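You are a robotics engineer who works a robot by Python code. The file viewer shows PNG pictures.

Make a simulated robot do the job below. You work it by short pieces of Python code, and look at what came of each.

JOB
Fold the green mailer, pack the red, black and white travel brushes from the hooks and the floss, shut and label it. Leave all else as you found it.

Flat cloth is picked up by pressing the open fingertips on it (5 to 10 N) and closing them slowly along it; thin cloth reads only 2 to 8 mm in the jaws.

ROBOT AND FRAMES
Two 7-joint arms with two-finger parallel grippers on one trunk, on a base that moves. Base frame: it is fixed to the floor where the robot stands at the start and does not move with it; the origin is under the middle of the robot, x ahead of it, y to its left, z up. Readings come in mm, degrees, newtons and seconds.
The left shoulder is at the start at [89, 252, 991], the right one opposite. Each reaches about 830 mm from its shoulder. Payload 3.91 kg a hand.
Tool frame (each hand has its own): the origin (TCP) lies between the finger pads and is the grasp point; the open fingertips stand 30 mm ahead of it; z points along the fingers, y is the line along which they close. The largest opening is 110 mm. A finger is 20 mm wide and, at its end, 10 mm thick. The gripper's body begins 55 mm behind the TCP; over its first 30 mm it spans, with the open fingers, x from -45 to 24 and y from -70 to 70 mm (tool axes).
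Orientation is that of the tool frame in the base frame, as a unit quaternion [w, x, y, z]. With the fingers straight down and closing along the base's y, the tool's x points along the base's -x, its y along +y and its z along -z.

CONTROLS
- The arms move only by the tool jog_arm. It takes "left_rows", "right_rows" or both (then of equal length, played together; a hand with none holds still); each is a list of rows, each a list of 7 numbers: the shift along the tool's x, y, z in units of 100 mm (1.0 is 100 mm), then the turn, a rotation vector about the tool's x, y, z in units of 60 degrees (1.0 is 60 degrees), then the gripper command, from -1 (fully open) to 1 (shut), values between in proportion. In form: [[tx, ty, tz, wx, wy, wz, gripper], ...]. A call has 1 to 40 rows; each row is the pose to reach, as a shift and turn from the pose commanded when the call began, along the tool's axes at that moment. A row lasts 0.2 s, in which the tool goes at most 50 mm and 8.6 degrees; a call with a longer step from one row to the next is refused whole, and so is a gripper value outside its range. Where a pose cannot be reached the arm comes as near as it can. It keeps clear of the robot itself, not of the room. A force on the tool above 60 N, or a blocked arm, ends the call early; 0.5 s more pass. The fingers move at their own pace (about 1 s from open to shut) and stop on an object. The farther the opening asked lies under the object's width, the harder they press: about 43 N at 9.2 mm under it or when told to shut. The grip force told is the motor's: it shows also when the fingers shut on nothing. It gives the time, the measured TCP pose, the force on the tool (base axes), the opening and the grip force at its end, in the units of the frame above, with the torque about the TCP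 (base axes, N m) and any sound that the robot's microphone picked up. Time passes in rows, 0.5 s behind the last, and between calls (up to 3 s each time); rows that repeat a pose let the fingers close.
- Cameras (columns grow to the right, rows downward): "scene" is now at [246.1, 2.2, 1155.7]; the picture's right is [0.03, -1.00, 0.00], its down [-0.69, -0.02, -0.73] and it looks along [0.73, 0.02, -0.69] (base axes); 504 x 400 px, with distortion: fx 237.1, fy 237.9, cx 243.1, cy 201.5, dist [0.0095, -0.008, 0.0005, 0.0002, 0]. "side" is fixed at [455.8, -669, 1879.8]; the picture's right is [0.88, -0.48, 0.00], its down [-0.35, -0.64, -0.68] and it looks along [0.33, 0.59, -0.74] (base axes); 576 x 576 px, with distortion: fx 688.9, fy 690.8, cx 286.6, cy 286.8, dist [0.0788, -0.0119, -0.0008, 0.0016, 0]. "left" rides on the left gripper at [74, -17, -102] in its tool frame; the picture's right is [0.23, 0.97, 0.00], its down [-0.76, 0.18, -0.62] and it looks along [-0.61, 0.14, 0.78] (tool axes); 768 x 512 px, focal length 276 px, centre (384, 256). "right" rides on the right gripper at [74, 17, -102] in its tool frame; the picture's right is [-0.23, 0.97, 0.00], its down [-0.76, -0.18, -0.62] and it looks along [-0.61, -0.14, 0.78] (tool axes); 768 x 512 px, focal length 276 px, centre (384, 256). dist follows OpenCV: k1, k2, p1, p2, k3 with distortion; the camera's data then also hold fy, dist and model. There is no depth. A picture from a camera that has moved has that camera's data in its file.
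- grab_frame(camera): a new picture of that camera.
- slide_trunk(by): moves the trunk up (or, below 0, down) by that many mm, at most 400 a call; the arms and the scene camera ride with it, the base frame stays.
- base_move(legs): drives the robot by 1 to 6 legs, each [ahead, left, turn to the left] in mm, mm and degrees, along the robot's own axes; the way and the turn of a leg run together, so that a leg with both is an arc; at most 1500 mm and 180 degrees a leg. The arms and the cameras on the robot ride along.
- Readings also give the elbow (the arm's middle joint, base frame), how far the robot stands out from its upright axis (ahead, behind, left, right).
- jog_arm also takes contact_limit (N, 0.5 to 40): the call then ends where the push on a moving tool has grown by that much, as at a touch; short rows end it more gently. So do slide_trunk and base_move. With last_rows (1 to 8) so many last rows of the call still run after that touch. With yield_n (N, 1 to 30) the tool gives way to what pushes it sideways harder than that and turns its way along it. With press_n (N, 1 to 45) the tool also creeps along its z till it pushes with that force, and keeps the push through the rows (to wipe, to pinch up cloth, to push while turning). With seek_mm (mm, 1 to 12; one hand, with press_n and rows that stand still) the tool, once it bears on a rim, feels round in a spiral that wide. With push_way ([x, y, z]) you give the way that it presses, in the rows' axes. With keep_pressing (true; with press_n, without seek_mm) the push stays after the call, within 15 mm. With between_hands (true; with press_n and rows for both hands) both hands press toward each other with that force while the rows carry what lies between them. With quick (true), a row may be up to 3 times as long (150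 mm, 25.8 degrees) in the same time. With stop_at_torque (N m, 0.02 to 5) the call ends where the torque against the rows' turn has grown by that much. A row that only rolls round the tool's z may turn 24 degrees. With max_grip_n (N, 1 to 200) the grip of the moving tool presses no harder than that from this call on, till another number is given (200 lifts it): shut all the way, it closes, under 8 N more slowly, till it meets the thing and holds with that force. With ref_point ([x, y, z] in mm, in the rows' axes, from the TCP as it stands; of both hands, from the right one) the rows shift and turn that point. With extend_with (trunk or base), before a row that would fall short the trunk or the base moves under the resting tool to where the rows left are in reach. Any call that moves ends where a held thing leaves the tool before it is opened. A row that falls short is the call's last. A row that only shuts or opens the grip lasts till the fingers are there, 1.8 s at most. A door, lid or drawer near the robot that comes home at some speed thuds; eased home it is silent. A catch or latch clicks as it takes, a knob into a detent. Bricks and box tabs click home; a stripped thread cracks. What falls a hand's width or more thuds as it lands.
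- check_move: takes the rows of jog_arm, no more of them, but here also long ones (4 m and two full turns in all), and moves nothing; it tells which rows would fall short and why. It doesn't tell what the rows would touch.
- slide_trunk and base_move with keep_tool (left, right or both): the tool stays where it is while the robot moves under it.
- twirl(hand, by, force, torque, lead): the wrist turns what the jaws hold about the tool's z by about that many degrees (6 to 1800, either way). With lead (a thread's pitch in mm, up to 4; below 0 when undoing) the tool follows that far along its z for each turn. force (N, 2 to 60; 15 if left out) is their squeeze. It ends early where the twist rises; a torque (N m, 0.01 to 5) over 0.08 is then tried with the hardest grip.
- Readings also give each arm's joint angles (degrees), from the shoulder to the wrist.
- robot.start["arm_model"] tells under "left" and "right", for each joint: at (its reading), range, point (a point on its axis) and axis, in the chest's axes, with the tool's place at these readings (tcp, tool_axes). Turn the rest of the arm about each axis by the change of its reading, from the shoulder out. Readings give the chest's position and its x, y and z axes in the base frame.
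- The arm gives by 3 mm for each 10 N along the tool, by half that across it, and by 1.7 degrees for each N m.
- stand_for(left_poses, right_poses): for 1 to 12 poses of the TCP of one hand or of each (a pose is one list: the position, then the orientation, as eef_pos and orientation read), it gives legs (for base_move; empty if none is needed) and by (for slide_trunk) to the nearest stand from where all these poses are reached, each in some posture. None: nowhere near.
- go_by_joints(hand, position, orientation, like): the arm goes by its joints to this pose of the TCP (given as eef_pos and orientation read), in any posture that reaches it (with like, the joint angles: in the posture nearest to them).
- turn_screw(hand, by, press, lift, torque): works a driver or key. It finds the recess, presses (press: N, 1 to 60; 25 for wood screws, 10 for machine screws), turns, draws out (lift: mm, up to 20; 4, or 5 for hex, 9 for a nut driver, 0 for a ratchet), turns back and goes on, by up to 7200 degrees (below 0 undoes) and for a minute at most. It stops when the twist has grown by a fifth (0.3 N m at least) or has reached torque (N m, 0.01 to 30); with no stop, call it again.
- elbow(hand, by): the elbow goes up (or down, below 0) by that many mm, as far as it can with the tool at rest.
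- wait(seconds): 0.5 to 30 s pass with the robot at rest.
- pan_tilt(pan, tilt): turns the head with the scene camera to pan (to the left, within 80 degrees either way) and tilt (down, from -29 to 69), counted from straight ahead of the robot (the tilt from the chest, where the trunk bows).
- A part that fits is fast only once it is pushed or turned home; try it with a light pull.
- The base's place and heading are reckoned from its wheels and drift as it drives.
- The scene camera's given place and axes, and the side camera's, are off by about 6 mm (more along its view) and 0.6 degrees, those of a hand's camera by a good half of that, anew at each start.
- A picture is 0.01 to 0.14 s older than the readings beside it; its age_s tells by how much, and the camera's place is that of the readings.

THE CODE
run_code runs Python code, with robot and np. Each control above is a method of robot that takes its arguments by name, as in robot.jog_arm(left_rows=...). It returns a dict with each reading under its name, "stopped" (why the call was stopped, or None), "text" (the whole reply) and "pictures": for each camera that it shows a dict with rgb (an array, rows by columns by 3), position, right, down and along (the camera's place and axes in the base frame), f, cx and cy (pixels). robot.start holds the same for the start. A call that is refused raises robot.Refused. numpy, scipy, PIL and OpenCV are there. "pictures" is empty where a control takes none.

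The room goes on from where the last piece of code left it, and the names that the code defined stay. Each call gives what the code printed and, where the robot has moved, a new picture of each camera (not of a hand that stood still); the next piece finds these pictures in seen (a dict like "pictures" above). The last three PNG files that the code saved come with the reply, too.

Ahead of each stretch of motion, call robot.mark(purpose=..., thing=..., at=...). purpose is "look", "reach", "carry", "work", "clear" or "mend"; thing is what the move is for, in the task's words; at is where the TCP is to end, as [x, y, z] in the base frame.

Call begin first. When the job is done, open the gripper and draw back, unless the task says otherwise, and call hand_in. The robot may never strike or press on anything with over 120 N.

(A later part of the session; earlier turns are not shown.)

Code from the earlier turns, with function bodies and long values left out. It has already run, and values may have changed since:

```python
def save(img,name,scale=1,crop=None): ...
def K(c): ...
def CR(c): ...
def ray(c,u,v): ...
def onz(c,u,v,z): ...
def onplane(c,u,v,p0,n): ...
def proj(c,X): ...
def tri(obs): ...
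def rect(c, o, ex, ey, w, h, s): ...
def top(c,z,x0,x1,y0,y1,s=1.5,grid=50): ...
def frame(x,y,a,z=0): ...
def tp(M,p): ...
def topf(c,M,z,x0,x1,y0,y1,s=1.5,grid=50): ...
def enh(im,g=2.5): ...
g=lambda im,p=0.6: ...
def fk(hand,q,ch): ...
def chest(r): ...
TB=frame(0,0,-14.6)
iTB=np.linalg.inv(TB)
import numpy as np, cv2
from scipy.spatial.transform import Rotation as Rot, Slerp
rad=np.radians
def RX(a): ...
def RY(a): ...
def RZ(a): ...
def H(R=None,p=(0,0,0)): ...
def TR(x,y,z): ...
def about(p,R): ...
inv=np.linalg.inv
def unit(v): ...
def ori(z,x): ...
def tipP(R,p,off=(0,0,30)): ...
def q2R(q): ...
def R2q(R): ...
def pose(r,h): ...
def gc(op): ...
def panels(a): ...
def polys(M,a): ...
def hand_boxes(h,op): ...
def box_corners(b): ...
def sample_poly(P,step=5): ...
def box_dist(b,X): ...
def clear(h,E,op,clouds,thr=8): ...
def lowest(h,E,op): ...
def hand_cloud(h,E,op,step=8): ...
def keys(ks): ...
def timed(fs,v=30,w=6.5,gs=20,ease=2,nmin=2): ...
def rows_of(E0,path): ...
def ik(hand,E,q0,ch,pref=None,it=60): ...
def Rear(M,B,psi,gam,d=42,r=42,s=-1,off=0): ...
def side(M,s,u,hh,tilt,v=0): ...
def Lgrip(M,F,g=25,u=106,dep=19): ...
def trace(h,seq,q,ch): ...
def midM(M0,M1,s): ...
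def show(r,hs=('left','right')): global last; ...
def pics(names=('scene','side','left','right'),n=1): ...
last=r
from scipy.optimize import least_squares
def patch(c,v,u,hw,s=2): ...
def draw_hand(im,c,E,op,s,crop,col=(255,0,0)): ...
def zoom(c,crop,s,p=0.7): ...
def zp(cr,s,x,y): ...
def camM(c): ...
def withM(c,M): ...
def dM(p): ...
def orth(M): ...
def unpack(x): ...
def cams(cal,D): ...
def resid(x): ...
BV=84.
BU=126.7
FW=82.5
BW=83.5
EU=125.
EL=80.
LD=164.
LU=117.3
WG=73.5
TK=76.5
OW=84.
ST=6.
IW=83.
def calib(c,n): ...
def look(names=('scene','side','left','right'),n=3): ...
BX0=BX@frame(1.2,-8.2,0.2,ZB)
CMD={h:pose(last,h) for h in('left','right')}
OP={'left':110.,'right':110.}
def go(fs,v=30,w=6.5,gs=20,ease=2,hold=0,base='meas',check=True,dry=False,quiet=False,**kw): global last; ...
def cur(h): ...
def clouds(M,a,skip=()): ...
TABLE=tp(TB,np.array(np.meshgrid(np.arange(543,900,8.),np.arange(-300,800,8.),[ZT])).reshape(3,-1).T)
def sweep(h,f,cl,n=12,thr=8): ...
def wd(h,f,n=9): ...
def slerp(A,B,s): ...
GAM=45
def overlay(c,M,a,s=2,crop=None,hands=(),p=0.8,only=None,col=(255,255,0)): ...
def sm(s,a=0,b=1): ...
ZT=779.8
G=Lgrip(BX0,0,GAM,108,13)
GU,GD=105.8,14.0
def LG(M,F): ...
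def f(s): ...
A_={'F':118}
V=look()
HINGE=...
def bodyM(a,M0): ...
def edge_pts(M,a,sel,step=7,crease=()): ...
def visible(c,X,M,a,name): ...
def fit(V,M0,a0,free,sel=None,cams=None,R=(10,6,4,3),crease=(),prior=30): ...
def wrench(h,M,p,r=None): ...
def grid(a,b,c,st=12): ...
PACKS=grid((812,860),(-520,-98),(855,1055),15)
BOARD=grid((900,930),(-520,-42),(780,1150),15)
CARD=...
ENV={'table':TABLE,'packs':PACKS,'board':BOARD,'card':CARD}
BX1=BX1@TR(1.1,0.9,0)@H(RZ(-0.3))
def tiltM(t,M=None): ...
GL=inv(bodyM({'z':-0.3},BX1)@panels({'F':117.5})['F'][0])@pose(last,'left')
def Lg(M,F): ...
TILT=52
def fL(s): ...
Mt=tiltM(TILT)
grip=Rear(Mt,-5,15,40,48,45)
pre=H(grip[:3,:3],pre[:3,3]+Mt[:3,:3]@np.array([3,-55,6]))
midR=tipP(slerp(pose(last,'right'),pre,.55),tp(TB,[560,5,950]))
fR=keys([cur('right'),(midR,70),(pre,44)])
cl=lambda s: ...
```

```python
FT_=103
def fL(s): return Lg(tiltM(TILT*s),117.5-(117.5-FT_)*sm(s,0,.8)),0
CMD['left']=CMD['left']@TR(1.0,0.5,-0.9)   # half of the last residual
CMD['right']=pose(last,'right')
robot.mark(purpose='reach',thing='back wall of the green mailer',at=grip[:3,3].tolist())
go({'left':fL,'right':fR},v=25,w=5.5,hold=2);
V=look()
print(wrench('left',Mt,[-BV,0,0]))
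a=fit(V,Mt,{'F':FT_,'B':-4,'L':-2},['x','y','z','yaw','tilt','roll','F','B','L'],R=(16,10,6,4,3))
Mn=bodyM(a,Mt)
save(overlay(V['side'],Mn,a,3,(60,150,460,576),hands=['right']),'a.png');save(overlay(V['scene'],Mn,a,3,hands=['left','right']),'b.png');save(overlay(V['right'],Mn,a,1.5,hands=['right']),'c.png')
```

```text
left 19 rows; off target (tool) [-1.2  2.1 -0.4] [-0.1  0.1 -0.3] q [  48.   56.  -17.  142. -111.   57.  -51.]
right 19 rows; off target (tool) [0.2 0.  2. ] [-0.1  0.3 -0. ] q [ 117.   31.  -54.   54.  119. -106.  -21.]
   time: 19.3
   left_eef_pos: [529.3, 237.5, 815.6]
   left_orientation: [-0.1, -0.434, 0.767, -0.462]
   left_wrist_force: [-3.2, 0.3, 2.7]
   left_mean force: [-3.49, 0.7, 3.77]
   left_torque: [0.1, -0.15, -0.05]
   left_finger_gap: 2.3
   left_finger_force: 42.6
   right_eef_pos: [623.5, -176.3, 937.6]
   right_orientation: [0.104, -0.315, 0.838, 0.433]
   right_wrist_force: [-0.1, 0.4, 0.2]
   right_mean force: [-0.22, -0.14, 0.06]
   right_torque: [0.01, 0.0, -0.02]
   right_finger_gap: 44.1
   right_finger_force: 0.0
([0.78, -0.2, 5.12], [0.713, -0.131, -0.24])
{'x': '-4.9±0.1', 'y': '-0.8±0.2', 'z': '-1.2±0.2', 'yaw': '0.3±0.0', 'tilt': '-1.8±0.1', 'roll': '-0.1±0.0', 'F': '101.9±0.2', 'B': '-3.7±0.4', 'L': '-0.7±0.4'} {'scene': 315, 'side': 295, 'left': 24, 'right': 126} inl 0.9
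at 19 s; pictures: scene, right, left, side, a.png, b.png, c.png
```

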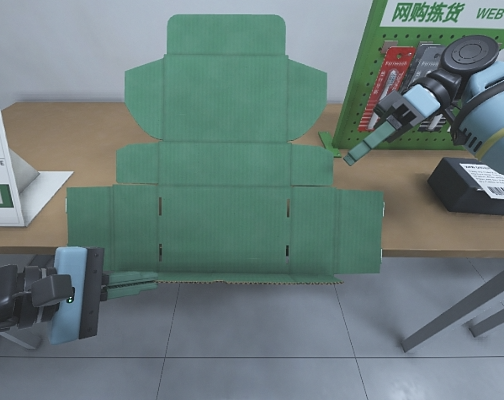

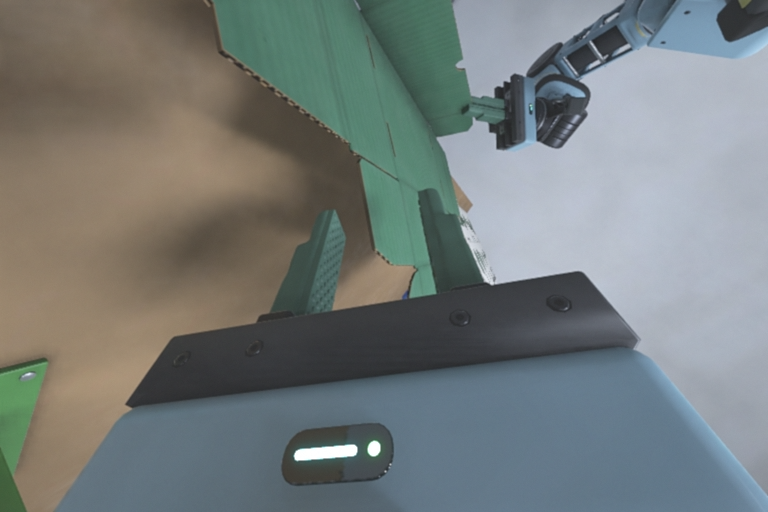

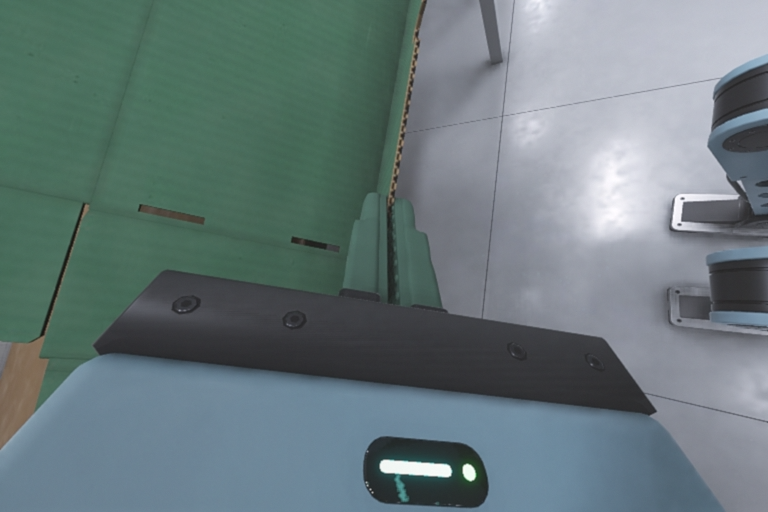

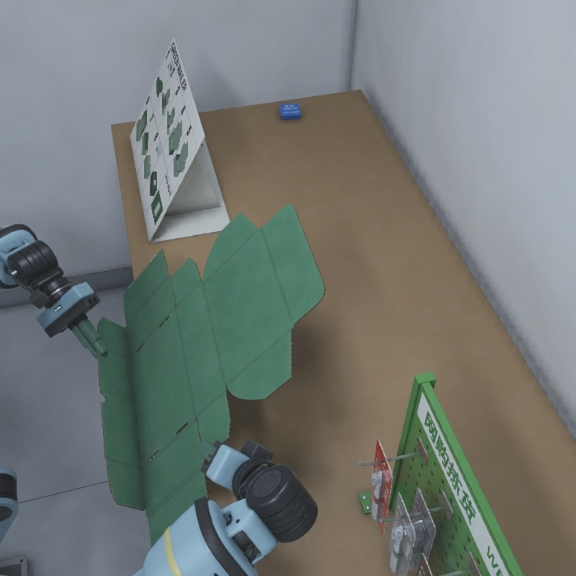

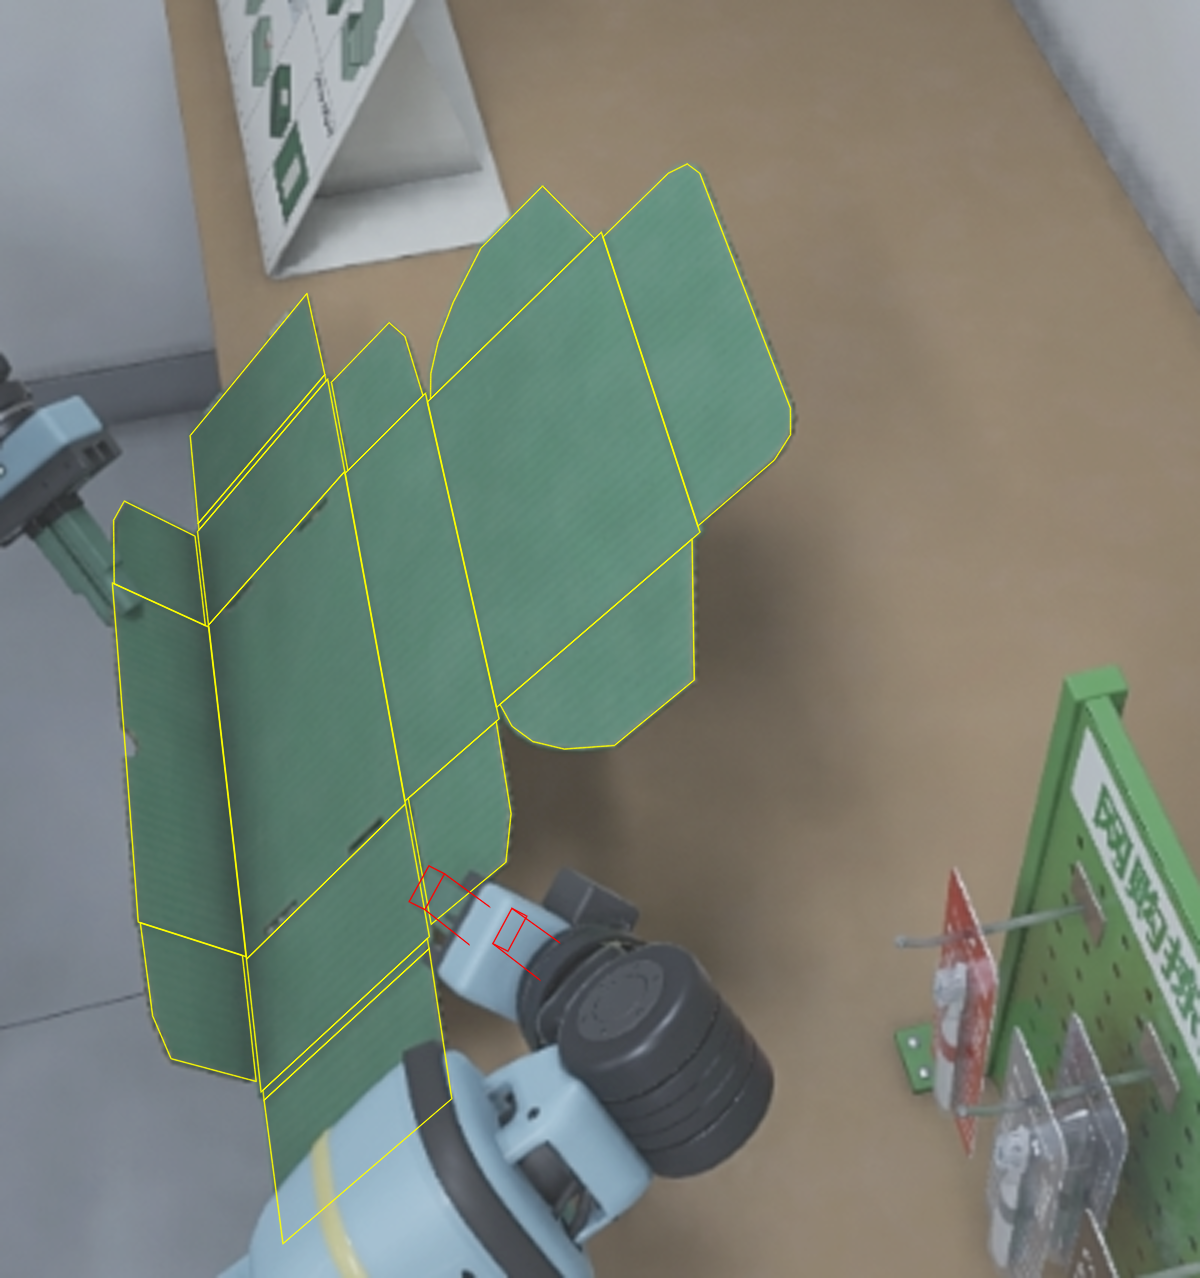

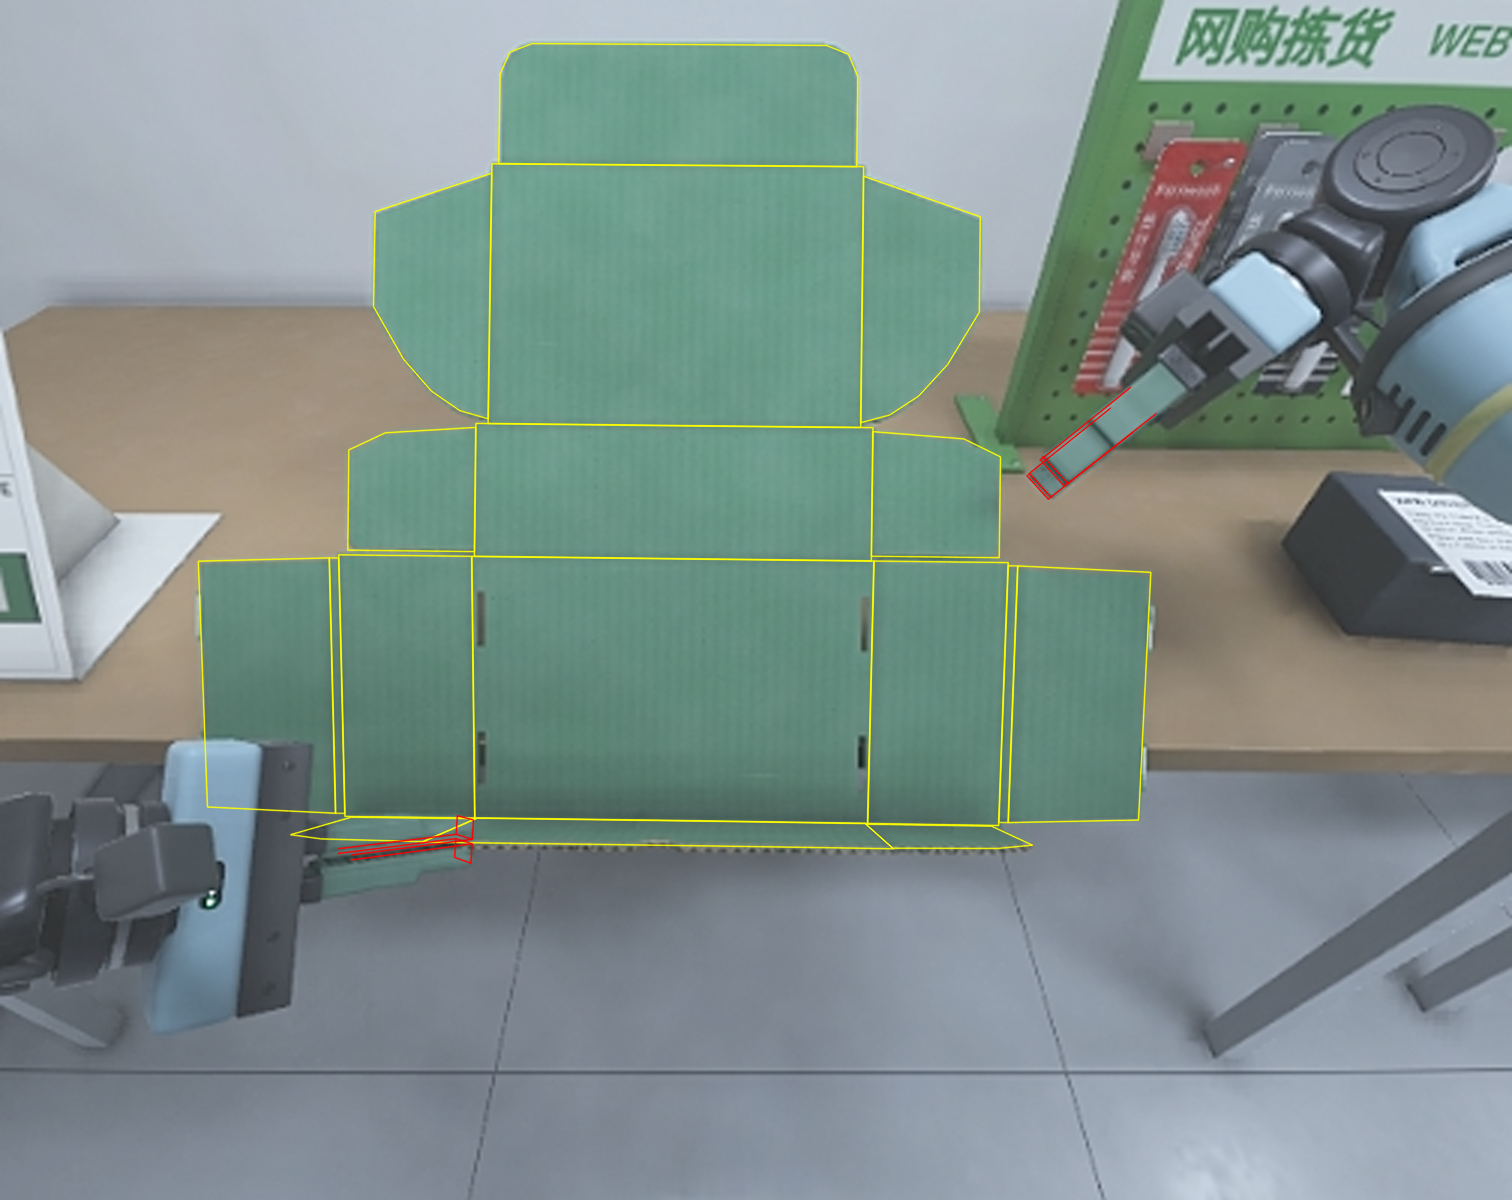

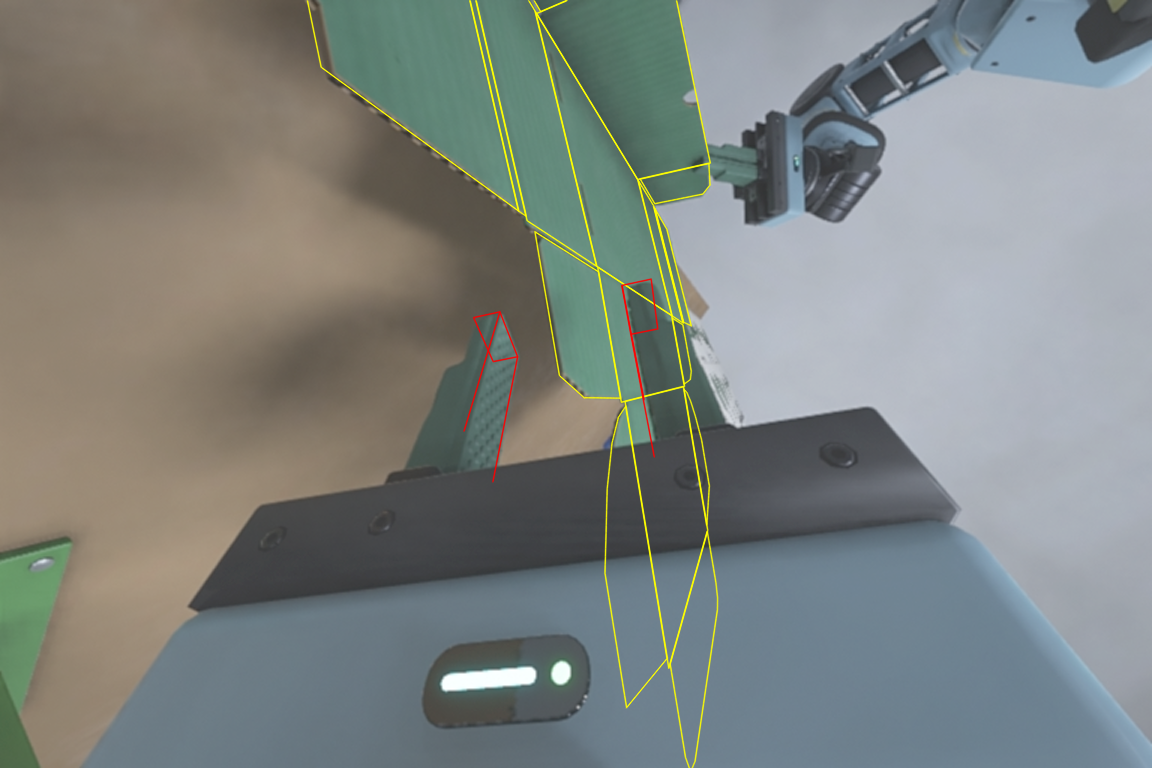

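```python
aT=a;BT=a['B']
def blend(h,k=.5):
    D=inv(CMD[h])@pose(last,h);CMD[h]=CMD[h]@H(Rot.from_rotvec(k*Rot.from_matrix(D[:3,:3]).as_rotvec()).as_matrix(),k*D[:3,3])
blend('right',.4)
grip=Rear(Mn,BT,12,40,46,45)
f=keys([cur('right'),(grip,22)])
sweep('right',f,{**clouds(Mn,aT),**ENV},thr=10)
def then_close(h,f,n=2,op=0,**kw):
    return go({h:f},**kw)
def run(paths,base='cmd',quiet=False,**kw):
    global last
    args={h+'_rows':rows_of(CMD[h],p) for h,p in paths.items()}
    t=robot.check_move(**args)['text']
    if 'every row' not in t: raise Exception(t)
    r=robot.jog_arm(**args,**kw);last=r
    for h,p in paths.items():
        OP[h]=p[-1][1];CMD[h]=pose(r,h) if r['stopped'] else p[-1][0]
        D=inv(p[-1][0])@pose(r,h)
        print(h,len(p),'rows; off target (tool)',D[:3,3],np.degrees(Rot.from_matrix(D[:3,:3]).as_rotvec()),'q',np.round(r[h+'_joint angles']))
    if not quiet: show(r,tuple(paths))
    return r
def T1(h,f,**kw): return timed({h:f},**kw)[0][h]
p=T1('right',f,v=18,ease=1)+[(grip,0)]*2
run({'right':p});
print(last['left_wrist_force'],last['left_torque'])
V=look()
a=fit(V,Mt,{**aT,'Ber':12},['x','y','z','yaw','tilt','roll','F','B','L','Ber'],R=(8,6,4,3))
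Mn=bodyM(a,Mt)
print((inv(Mn@panels(a)['Ber'][0])@pose(last,'right')@TR(0,0,30)).round(2))
save(overlay(V['right'],Mn,a,1.5,hands=['right']),'c.png')
```

```text
0.27 [('f-', 'Ber', 7.1)]
0.36 [('f-', 'Ber', 4.6)]
0.45 [('f-', 'Ber', 3.0), ('F-', 'Ber', 6.3)]
0.55 [('f-', 'Ber', 1.5), ('F-', 'Ber', 1.6)]
0.64 [('f-', 'Ber', -0.0), ('F-', 'Ber', -0.1)]
0.73 [('f-', 'Ber', -1.3), ('F-', 'Ber', -1.5)]
0.82 [('f-', 'Ber', -1.3), ('F-', 'Ber', -2.9)]
0.91 [('f-', 'Ber', -1.5), ('F-', 'Ber', -4.3)]
1.0 [('f-', 'Ber', -1.8), ('F-', 'Ber', -5.4)]
right 7 rows; off target (tool) [ 0.1  1.5 -0.2] [ 0.2  0.3 -0.1] q [ 116.   25.  -55.   53.  120. -103.  -21.]
   time: 21.4
   right_eef_pos: [639.6, -122.4, 930.0]
   right_orientation: [0.101, -0.33, 0.826, 0.446]
   right_wrist_force: [0.8, 0.8, 0.3]
   right_mean force: [0.52, -0.32, 0.18]
   right_torque: [-0.09, -0.06, 0.03]
   right_finger_gap: 1.9
   right_finger_force: 42.7
[-2.6, 1.8, 1.2] [0.02, 0.0, -0.03]
{'x': '-5.5±0.2', 'y': '-0.2±0.2', 'z': '-1.3±0.2', 'yaw': '0.5±0.0', 'tilt': '-1.0±0.1', 'roll': '0.0±0.0', 'F': '103.7±0.2', 'B': '-4.2±0.4', 'L': '-1.0±0.4', 'Ber': '12.7±0.7'} {'scene': 302, 'side': 264, 'left': 22, 'right': 157} inl 0.89
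[[ -0.8   0.   -0.6  45. ]
 [ -0.6  -0.    0.8 -47.2]
 [ -0.    1.    0.   -0.1]
 [  0.    0.    0.    1. ]]
at 21 s; pictures: scene, right, side, c.png
```

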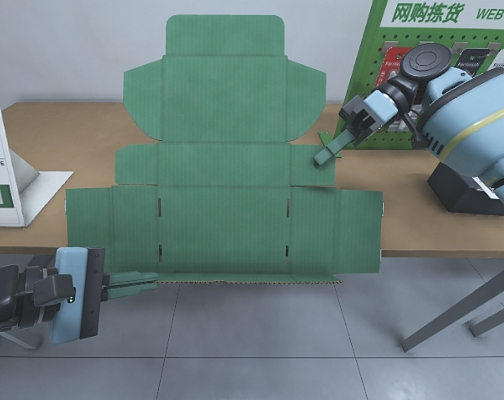

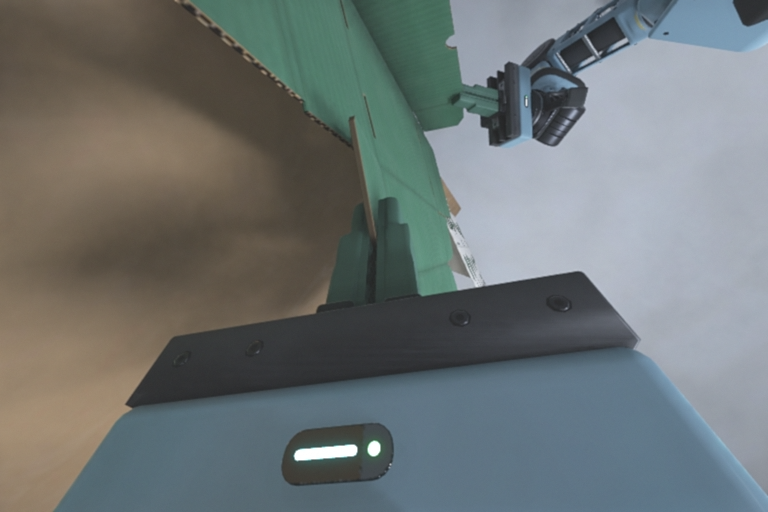

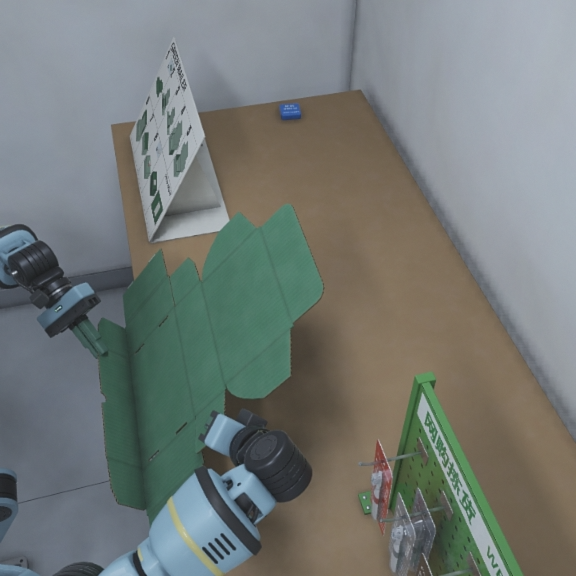

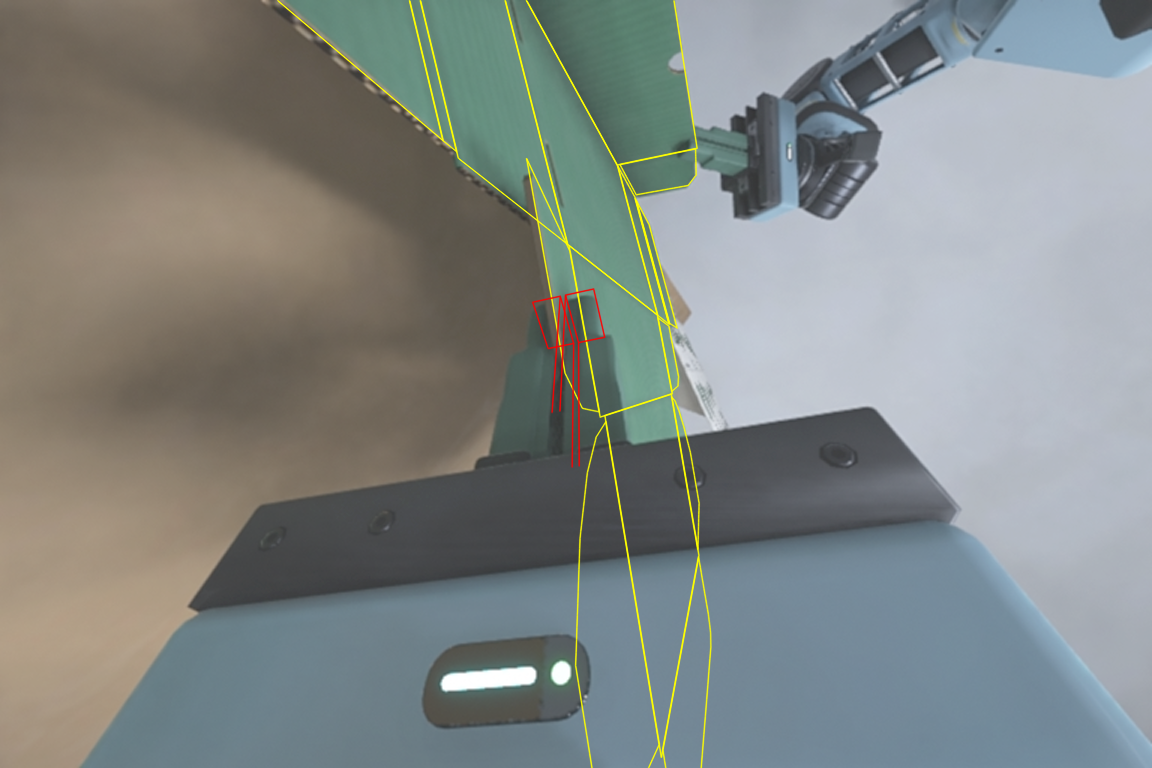

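```python
HE=1.0
def hj(p,R): return TR(p[0],p[1],HE)@H(R)@TR(0,0,-HE)
def panels(a):
    g=lambda k:a.get(k,0.)
    out={}
    out['base']=(np.eye(4),[(-BV,-BU),(BV,-BU),(BV,BU),(-BV,BU)])
    F=hj((-BV,0),RY(g('F')));B=hj((BV,0),RY(-g('B')))
    out['F']=(F,[(0,-EU),(0,EU),(-FW,EU),(-FW,-EU)]);out['B']=(B,[(0,-EU),(0,EU),(BW,EU),(BW,-EU)])
    L=B@hj((BW,0),RY(-g('L')));out['L']=(L,[(0,-LU),(0,LU),(LD,LU),(LD,-LU)])
    out['T']=(L@hj((LD,0),RY(-g('T'))),[(0,-112),(0,112),(57,112),(71,106),(TK,93),(TK,-93),(71,-106),(57,-112)])
    for s,n in((1,'l'),(-1,'r')):
        ear=[(3,0),(3,EL),(66,EL),(77,57),(81,0)]
        out['Fe'+n]=(F@hj((0,s*EU),RX(s*g('Fe'+n))),[(-x,s*y) for x,y in ear])
        out['Be'+n]=(B@hj((0,s*EU),RX(s*g('Be'+n))),[(x,s*y) for x,y in ear])
        out['W'+n]=(L@hj((0,s*LU),RX(s*g('W'+n))),[(x,s*y) for x,y in [(3,0),(8,18),(20,36),(40,54),(73,WG),(133,WG),(158,0)]])
        O=hj((0,s*BU),RX(s*g('O'+n)));out['O'+n]=(O,[(-BV,0),(BV,0),(BV,s*OW),(-BV,s*OW)])
        S=O@hj((0,s*OW),RX(s*g('I'+n)/2));out['S'+n]=(S,[(-82,0),(82,0),(82,s*ST),(-82,s*ST)])
        I=S@hj((0,s*ST),RX(s*g('I'+n)/2));out['I'+n]=(I,[(-82,0),(82,0),(79,s*IW),(-79,s*IW)])
    return out
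a=fit(V,Mt,a,['x','y','z','yaw','tilt','roll','F','B','L','Ber'],R=(4,3));Mn=bodyM(a,Mt);aT=a
blend('left',.3);blend('right',.3)
GL=inv(Mn@panels(a)['F'][0])@CMD['left'];GR=inv(Mn@panels(a)['Ber'][0])@CMD['right']
print((GL@TR(0,0,30))[:3,3],(GR@TR(0,0,30))[:3,3])
t0=TILT+a['tilt'];D0=inv(tiltM(t0))@Mn;print(D0.round(2))
def state(s):
    t=t0*(1-s);M=tiltM(t)@midM(D0,TR(-1,0,-0.3),sm(s))
    return M,{'F':aT['F']+(86-aT['F'])*sm(s,.3,1),'B':aT['B']+(95-aT['B'])*s,'L':0,'Ber':aT['Ber']*(1-sm(s,.2,.9))}
def fL(s): M,b=state(s);return M@panels(b)['F'][0]@GL,0
def fR(s): M,b=state(s);return M@panels(b)['Ber'][0]@GR,0
print('R');sweep('right',fR,lambda s:{**clouds(*state(s),skip=('Ber',)),**ENV},thr=18)
print('L');sweep('left',fL,lambda s:{**clouds(*state(s),skip=('F','Fel')),**ENV},thr=18)
M1=state(1)[0]
for B_ in(112,118,124):
    b={'F':86,'B':B_,'L':2};print(B_,clear('left',fL(1)[0],44,clouds(M1,b,skip=('F','Fel')),30),clear('right',M1@panels(b)['Ber'][0]@GR,0,{**clouds(M1,b,skip=('Ber',)),**ENV},18))
for e in(20,40,60,80,100,116):
    b={'F':90,'B':89,'Ber':e};print('ear',e,clear('right',M1@panels(b)['Ber'][0]@GR,0,{**clouds(M1,b,skip=('Ber',)),**ENV},12))
go({'left':fL,'right':fR},v=15,w=4,dry=True);
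```

```text
{'x': '-5.5±0.2', 'y': '-0.3±0.2', 'z': '-1.5±0.2', 'yaw': '0.5±0.0', 'tilt': '-0.9±0.1', 'roll': '0.1±0.0', 'F': '104.7±0.2', 'B': '-4.4±0.4', 'L': '-0.8±0.4', 'Ber': '13.0±0.6'} {'scene': 300, 'side': 266, 'left': 22, 'right': 152} inl 0.89
[-72.2 105.9   0.9] [ 45.1 -46.6  -1.1]
[[ 1.  -0.   0.  -5.5]
 [ 0.   1.  -0.  -0.3]
 [-0.   0.   1.  -0.9]
 [ 0.   0.   0.   1. ]]
R
0.0 [('wr', 'packs', 14.3)]
L
112 [] []
118 [('cam', 'L', 27.1), ('cam', 'T', 13.7), ('body', 'Wl', 17.6), ('cam', 'Wl', 29.9)] []
124 [('cam', 'L', 20.5), ('cam', 'T', 3.3), ('body', 'Wl', -3.1), ('fl', 'Wl', 18.1), ('cam', 'Wl', 14.6)] [('cam', 'table', 13.0)]
ear 20 []
ear 40 []
ear 60 [('cam', 'Fer', -1.2)]
ear 80 [('cam', 'F', 7.6), ('cam', 'Fer', 0.3)]
ear 100 [('cam', 'F', -2.9)]
ear 116 [('cam', 'F', -17.0)]
15 rows; every row is in reach
at 21 s; pictures: scene, side
```

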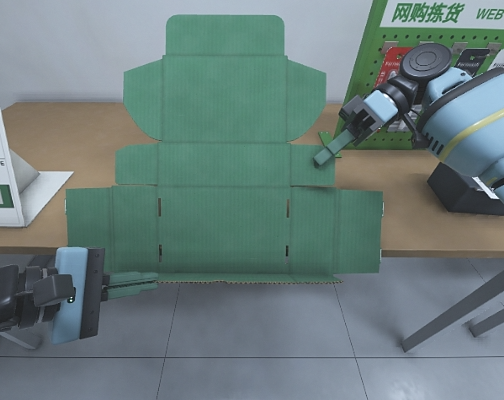

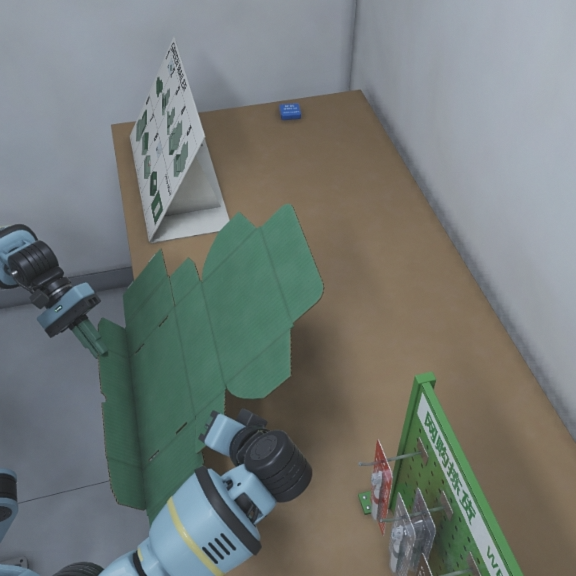

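```python
ps,_=timed({'left':fL,'right':fR},v=14,w=3.5)
ps['left']+=[(ps['left'][-1][0],44)]*2;ps['right']+=[ps['right'][-1]]*2
robot.mark(purpose='work',thing='back wall of the green mailer',at=fR(1)[0][:3,3].tolist())
run(ps);
V=look()
a=fit(V,M1,{'F':90,'B':92,'L':0},['x','y','z','yaw','tilt','roll','F','B','L','Ber'],R=(14,10,6,4,3))
Mn=bodyM(a,M1);print(wrench('right',Mn,[BV,0,0]))
print((inv(Mn@panels(a)['Ber'][0])@pose(last,'right')@TR(0,0,30)).round(2))
save(overlay(V['side'],Mn,a,3,(60,150,460,576),hands=['right']),'a.png');save(overlay(V['scene'],Mn,a,3,hands=['left','right']),'b.png');save(overlay(V['left'],Mn,a,1.5,hands=['left']),'c.png')
```

```text
left 19 rows; off target (tool) [-1.3  0.9  1.8] [ 0.1 -0.1  0.2] q [ 79.  48. -26. 122. -84.  85. -35.]
right 19 rows; off target (tool) [ 0.5 -1.5 -0.9] [-0.1  0.   0.6] q [101.  35. -51.  77. 104. -78. -60.]
   time: 25.7
   left_eef_pos: [565.5, 228.0, 872.6]
   left_orientation: [-0.271, -0.543, 0.746, -0.273]
   left_wrist_force: [-0.3, -0.4, -0.6]
   left_mean force: [-0.76, 0.65, -0.01]
   left_torque: [0.02, -0.01, -0.01]
   left_finger_gap: 44.5
   left_finger_force: 0.1
   right_eef_pos: [651.1, -128.4, 846.4]
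   right_orientation: [0.355, -0.567, 0.706, 0.232]
   right_wrist_force: [0.7, 0.4, 1.4]
   right_mean force: [0.17, -0.42, 1.1]
   right_torque: [0.01, 0.22, -0.06]
   right_finger_gap: 1.9
   right_finger_force: 43.2
{'x': '3.6±0.2', 'y': '0.8±0.3', 'z': '1.0±0.2', 'yaw': '-0.8±0.0', 'tilt': '0.2±0.1', 'roll': '0.2±0.0', 'F': '97.7±0.3', 'B': '96.5±0.3', 'L': '-4.2±0.4', 'Ber': '-1.1±0.4'} {'scene': 251, 'side': 235, 'left': 6, 'right': 81} inl 0.89
([0.28, -0.35, 1.1], [-0.242, 0.235, -0.005])
[[ -0.8   0.   -0.6  44.8]
 [ -0.6  -0.    0.8 -47.2]
 [  0.    1.    0.   -1.7]
 [  0.    0.    0.    1. ]]
at 26 s; pictures: scene, right, left, side, a.png, b.png, c.png
```

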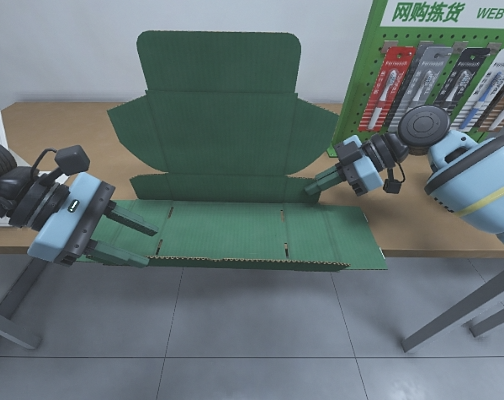

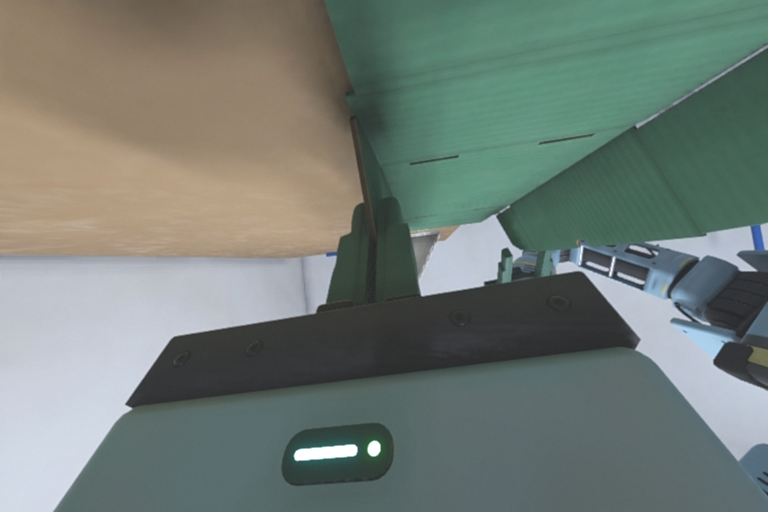

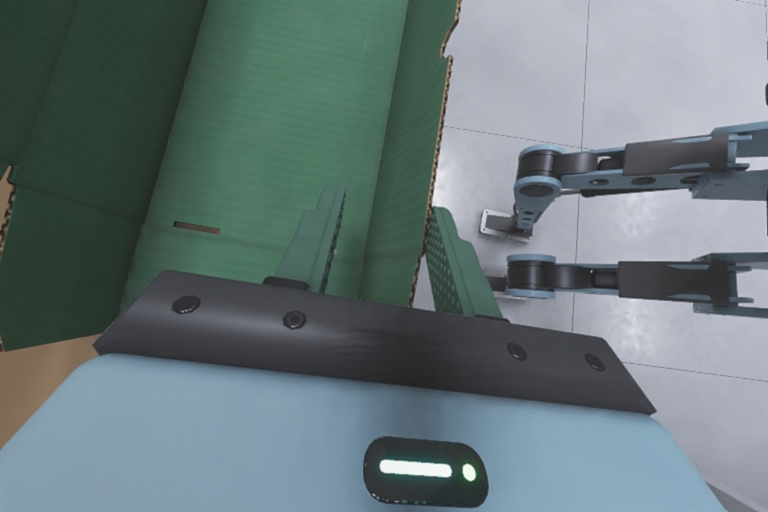

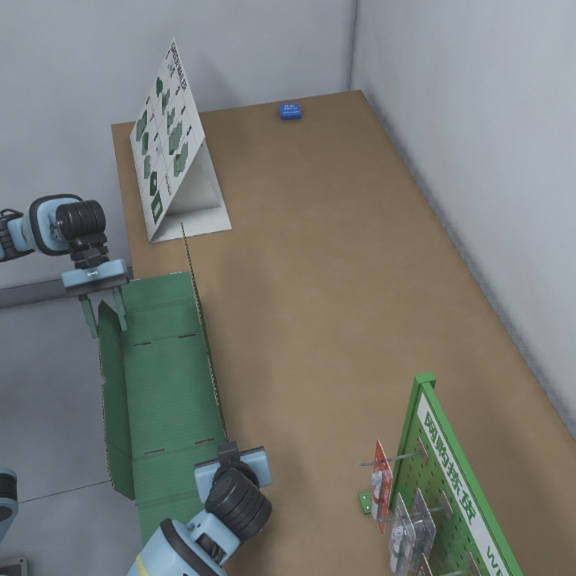

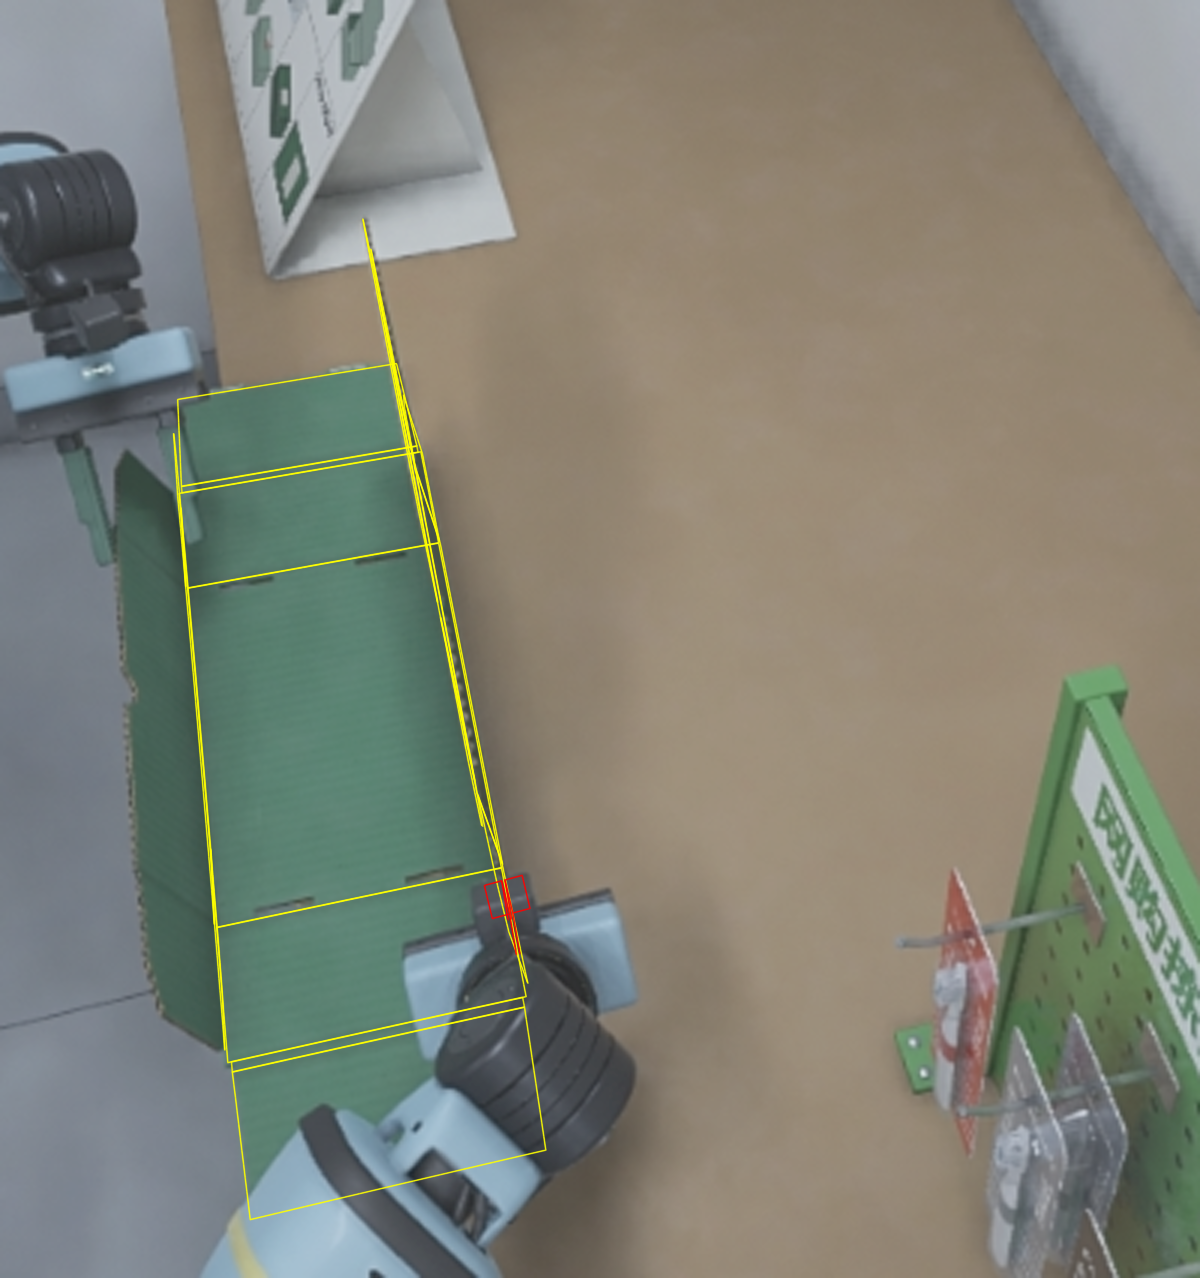

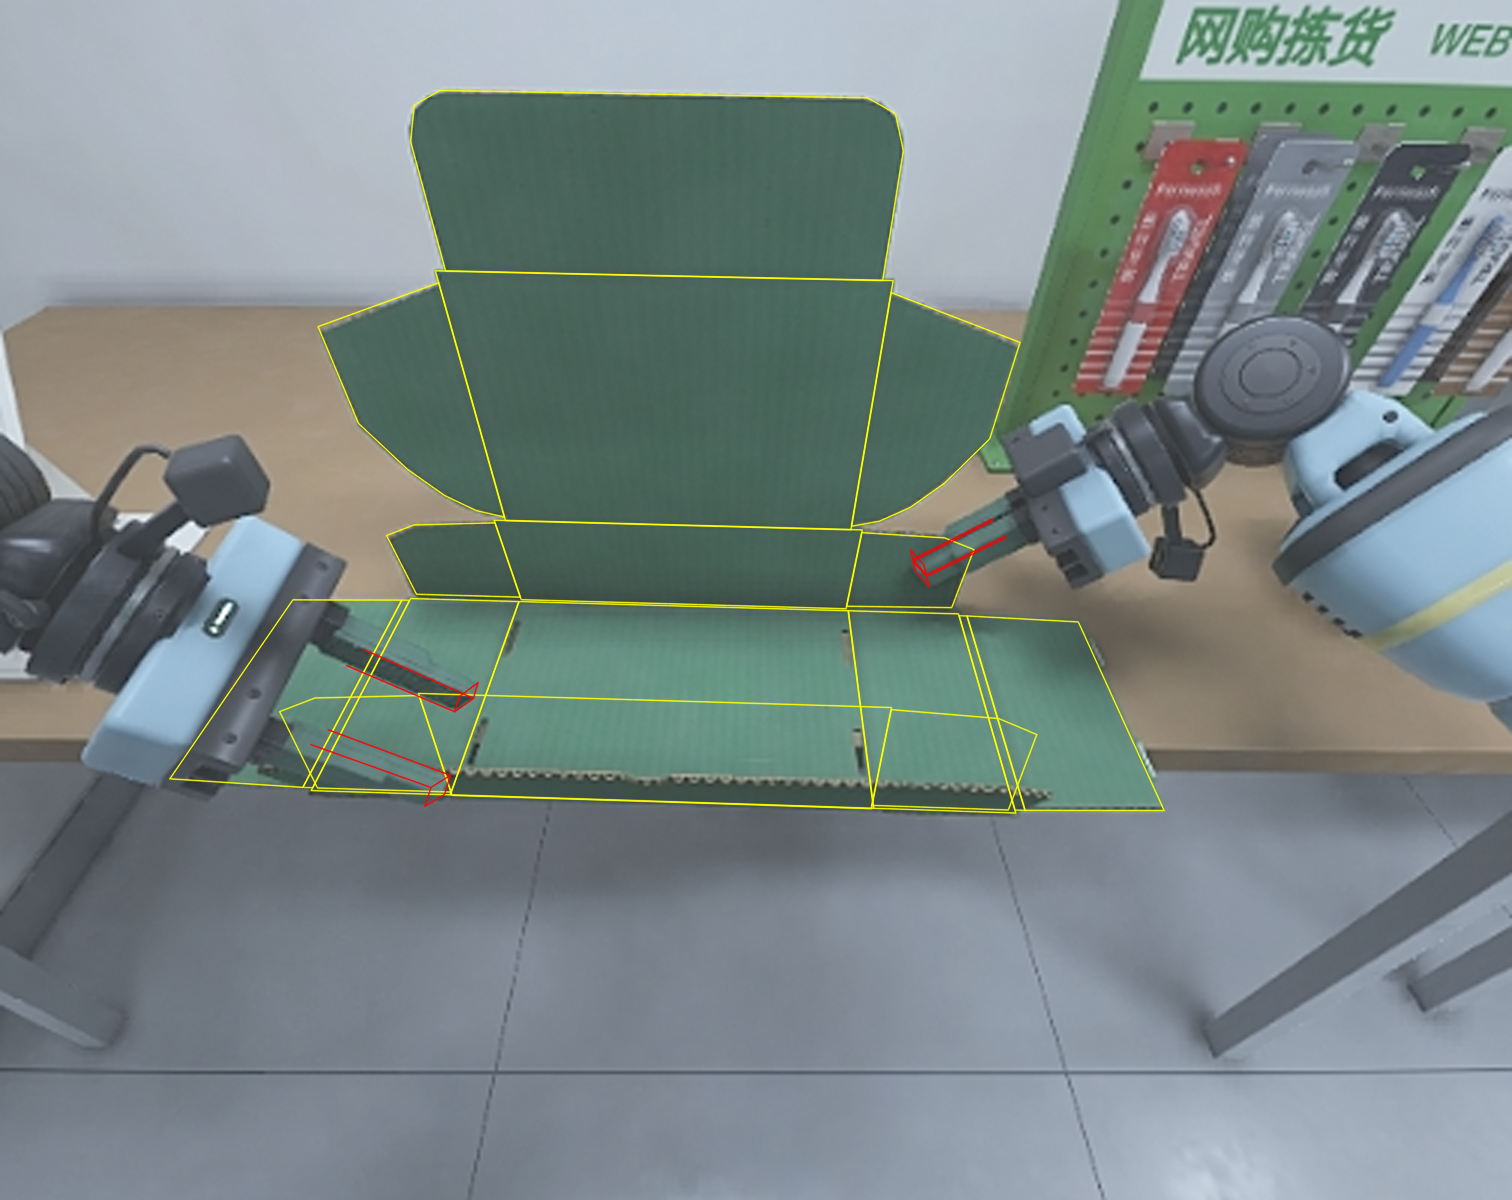

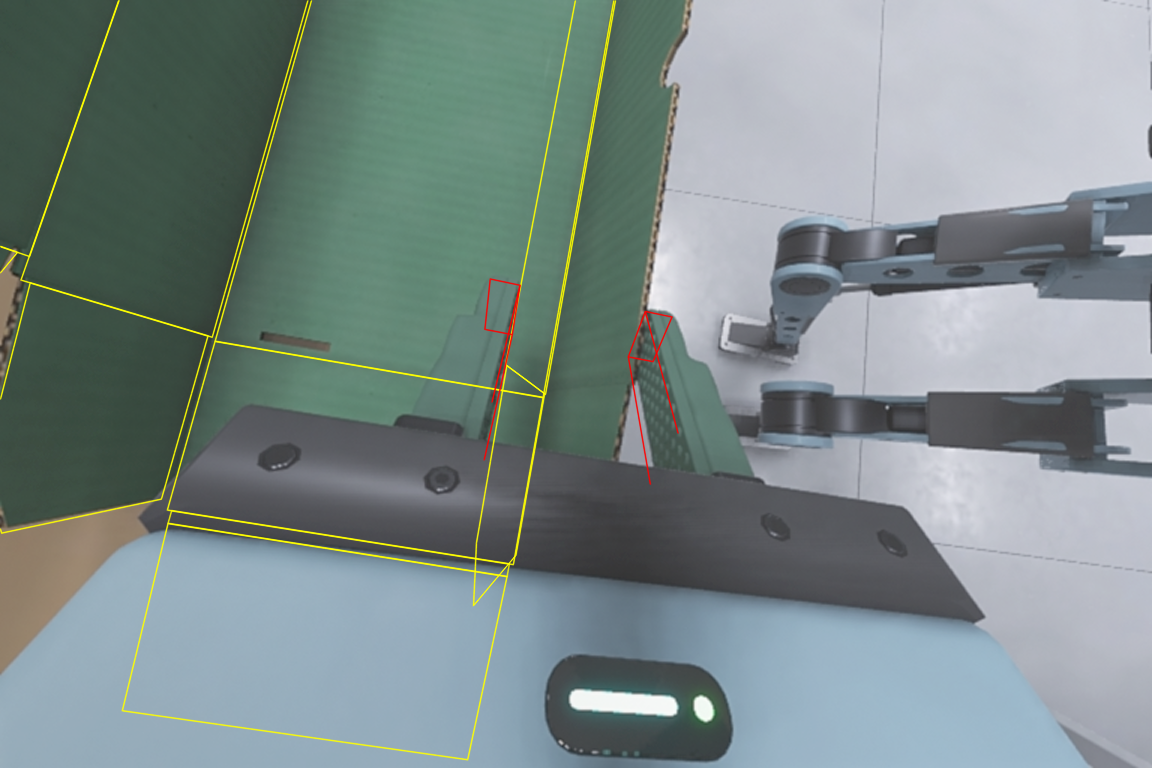

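```python
a=fit(V,M1,{**a,'F':70},['x','y','z','yaw','tilt','roll','F','B','L','Ber','Fel','Fer','T'],R=(6,4,3))
Mn=bodyM(a,M1)
print(clear('left',pose(last,'left'),44.5,{k:sample_poly(p,1) for k,p in polys(Mn,a).items() if k in('F','Fel')},8))
i1=zoom(V['left'],(390,170,490,320),6);i2=zoom(V['side'],(75,290,135,350),15);i3=zoom(V['scene'],(110,235,170,285),18)
save(np.hstack([i1,i2[:900]]),'a.png')
save(zoom(V['scene'],(330,0,504,150),6,1),'b.png')
```

```text
{'x': '3.6±0.2', 'y': '0.6±0.3', 'z': '0.9±0.2', 'yaw': '-0.7±0.0', 'tilt': '0.1±0.1', 'roll': '0.3±0.0', 'F': '66.8±0.3', 'B': '96.1±0.3', 'L': '-3.2±0.4', 'Ber': '-0.6±0.4', 'Fel': '2.8±0.5', 'Fer': '-0.8±0.3', 'T': '-2.3±0.5'} {'scene': 297, 'side': 223, 'left': 22, 'right': 113} inl 0.89
[('f+', 'F', 0.2), ('F+', 'F', 0.3), ('f+', 'Fel', 2.5), ('F+', 'Fel', 0.8)]
at 26 s; pictures: a.png, b.png
```

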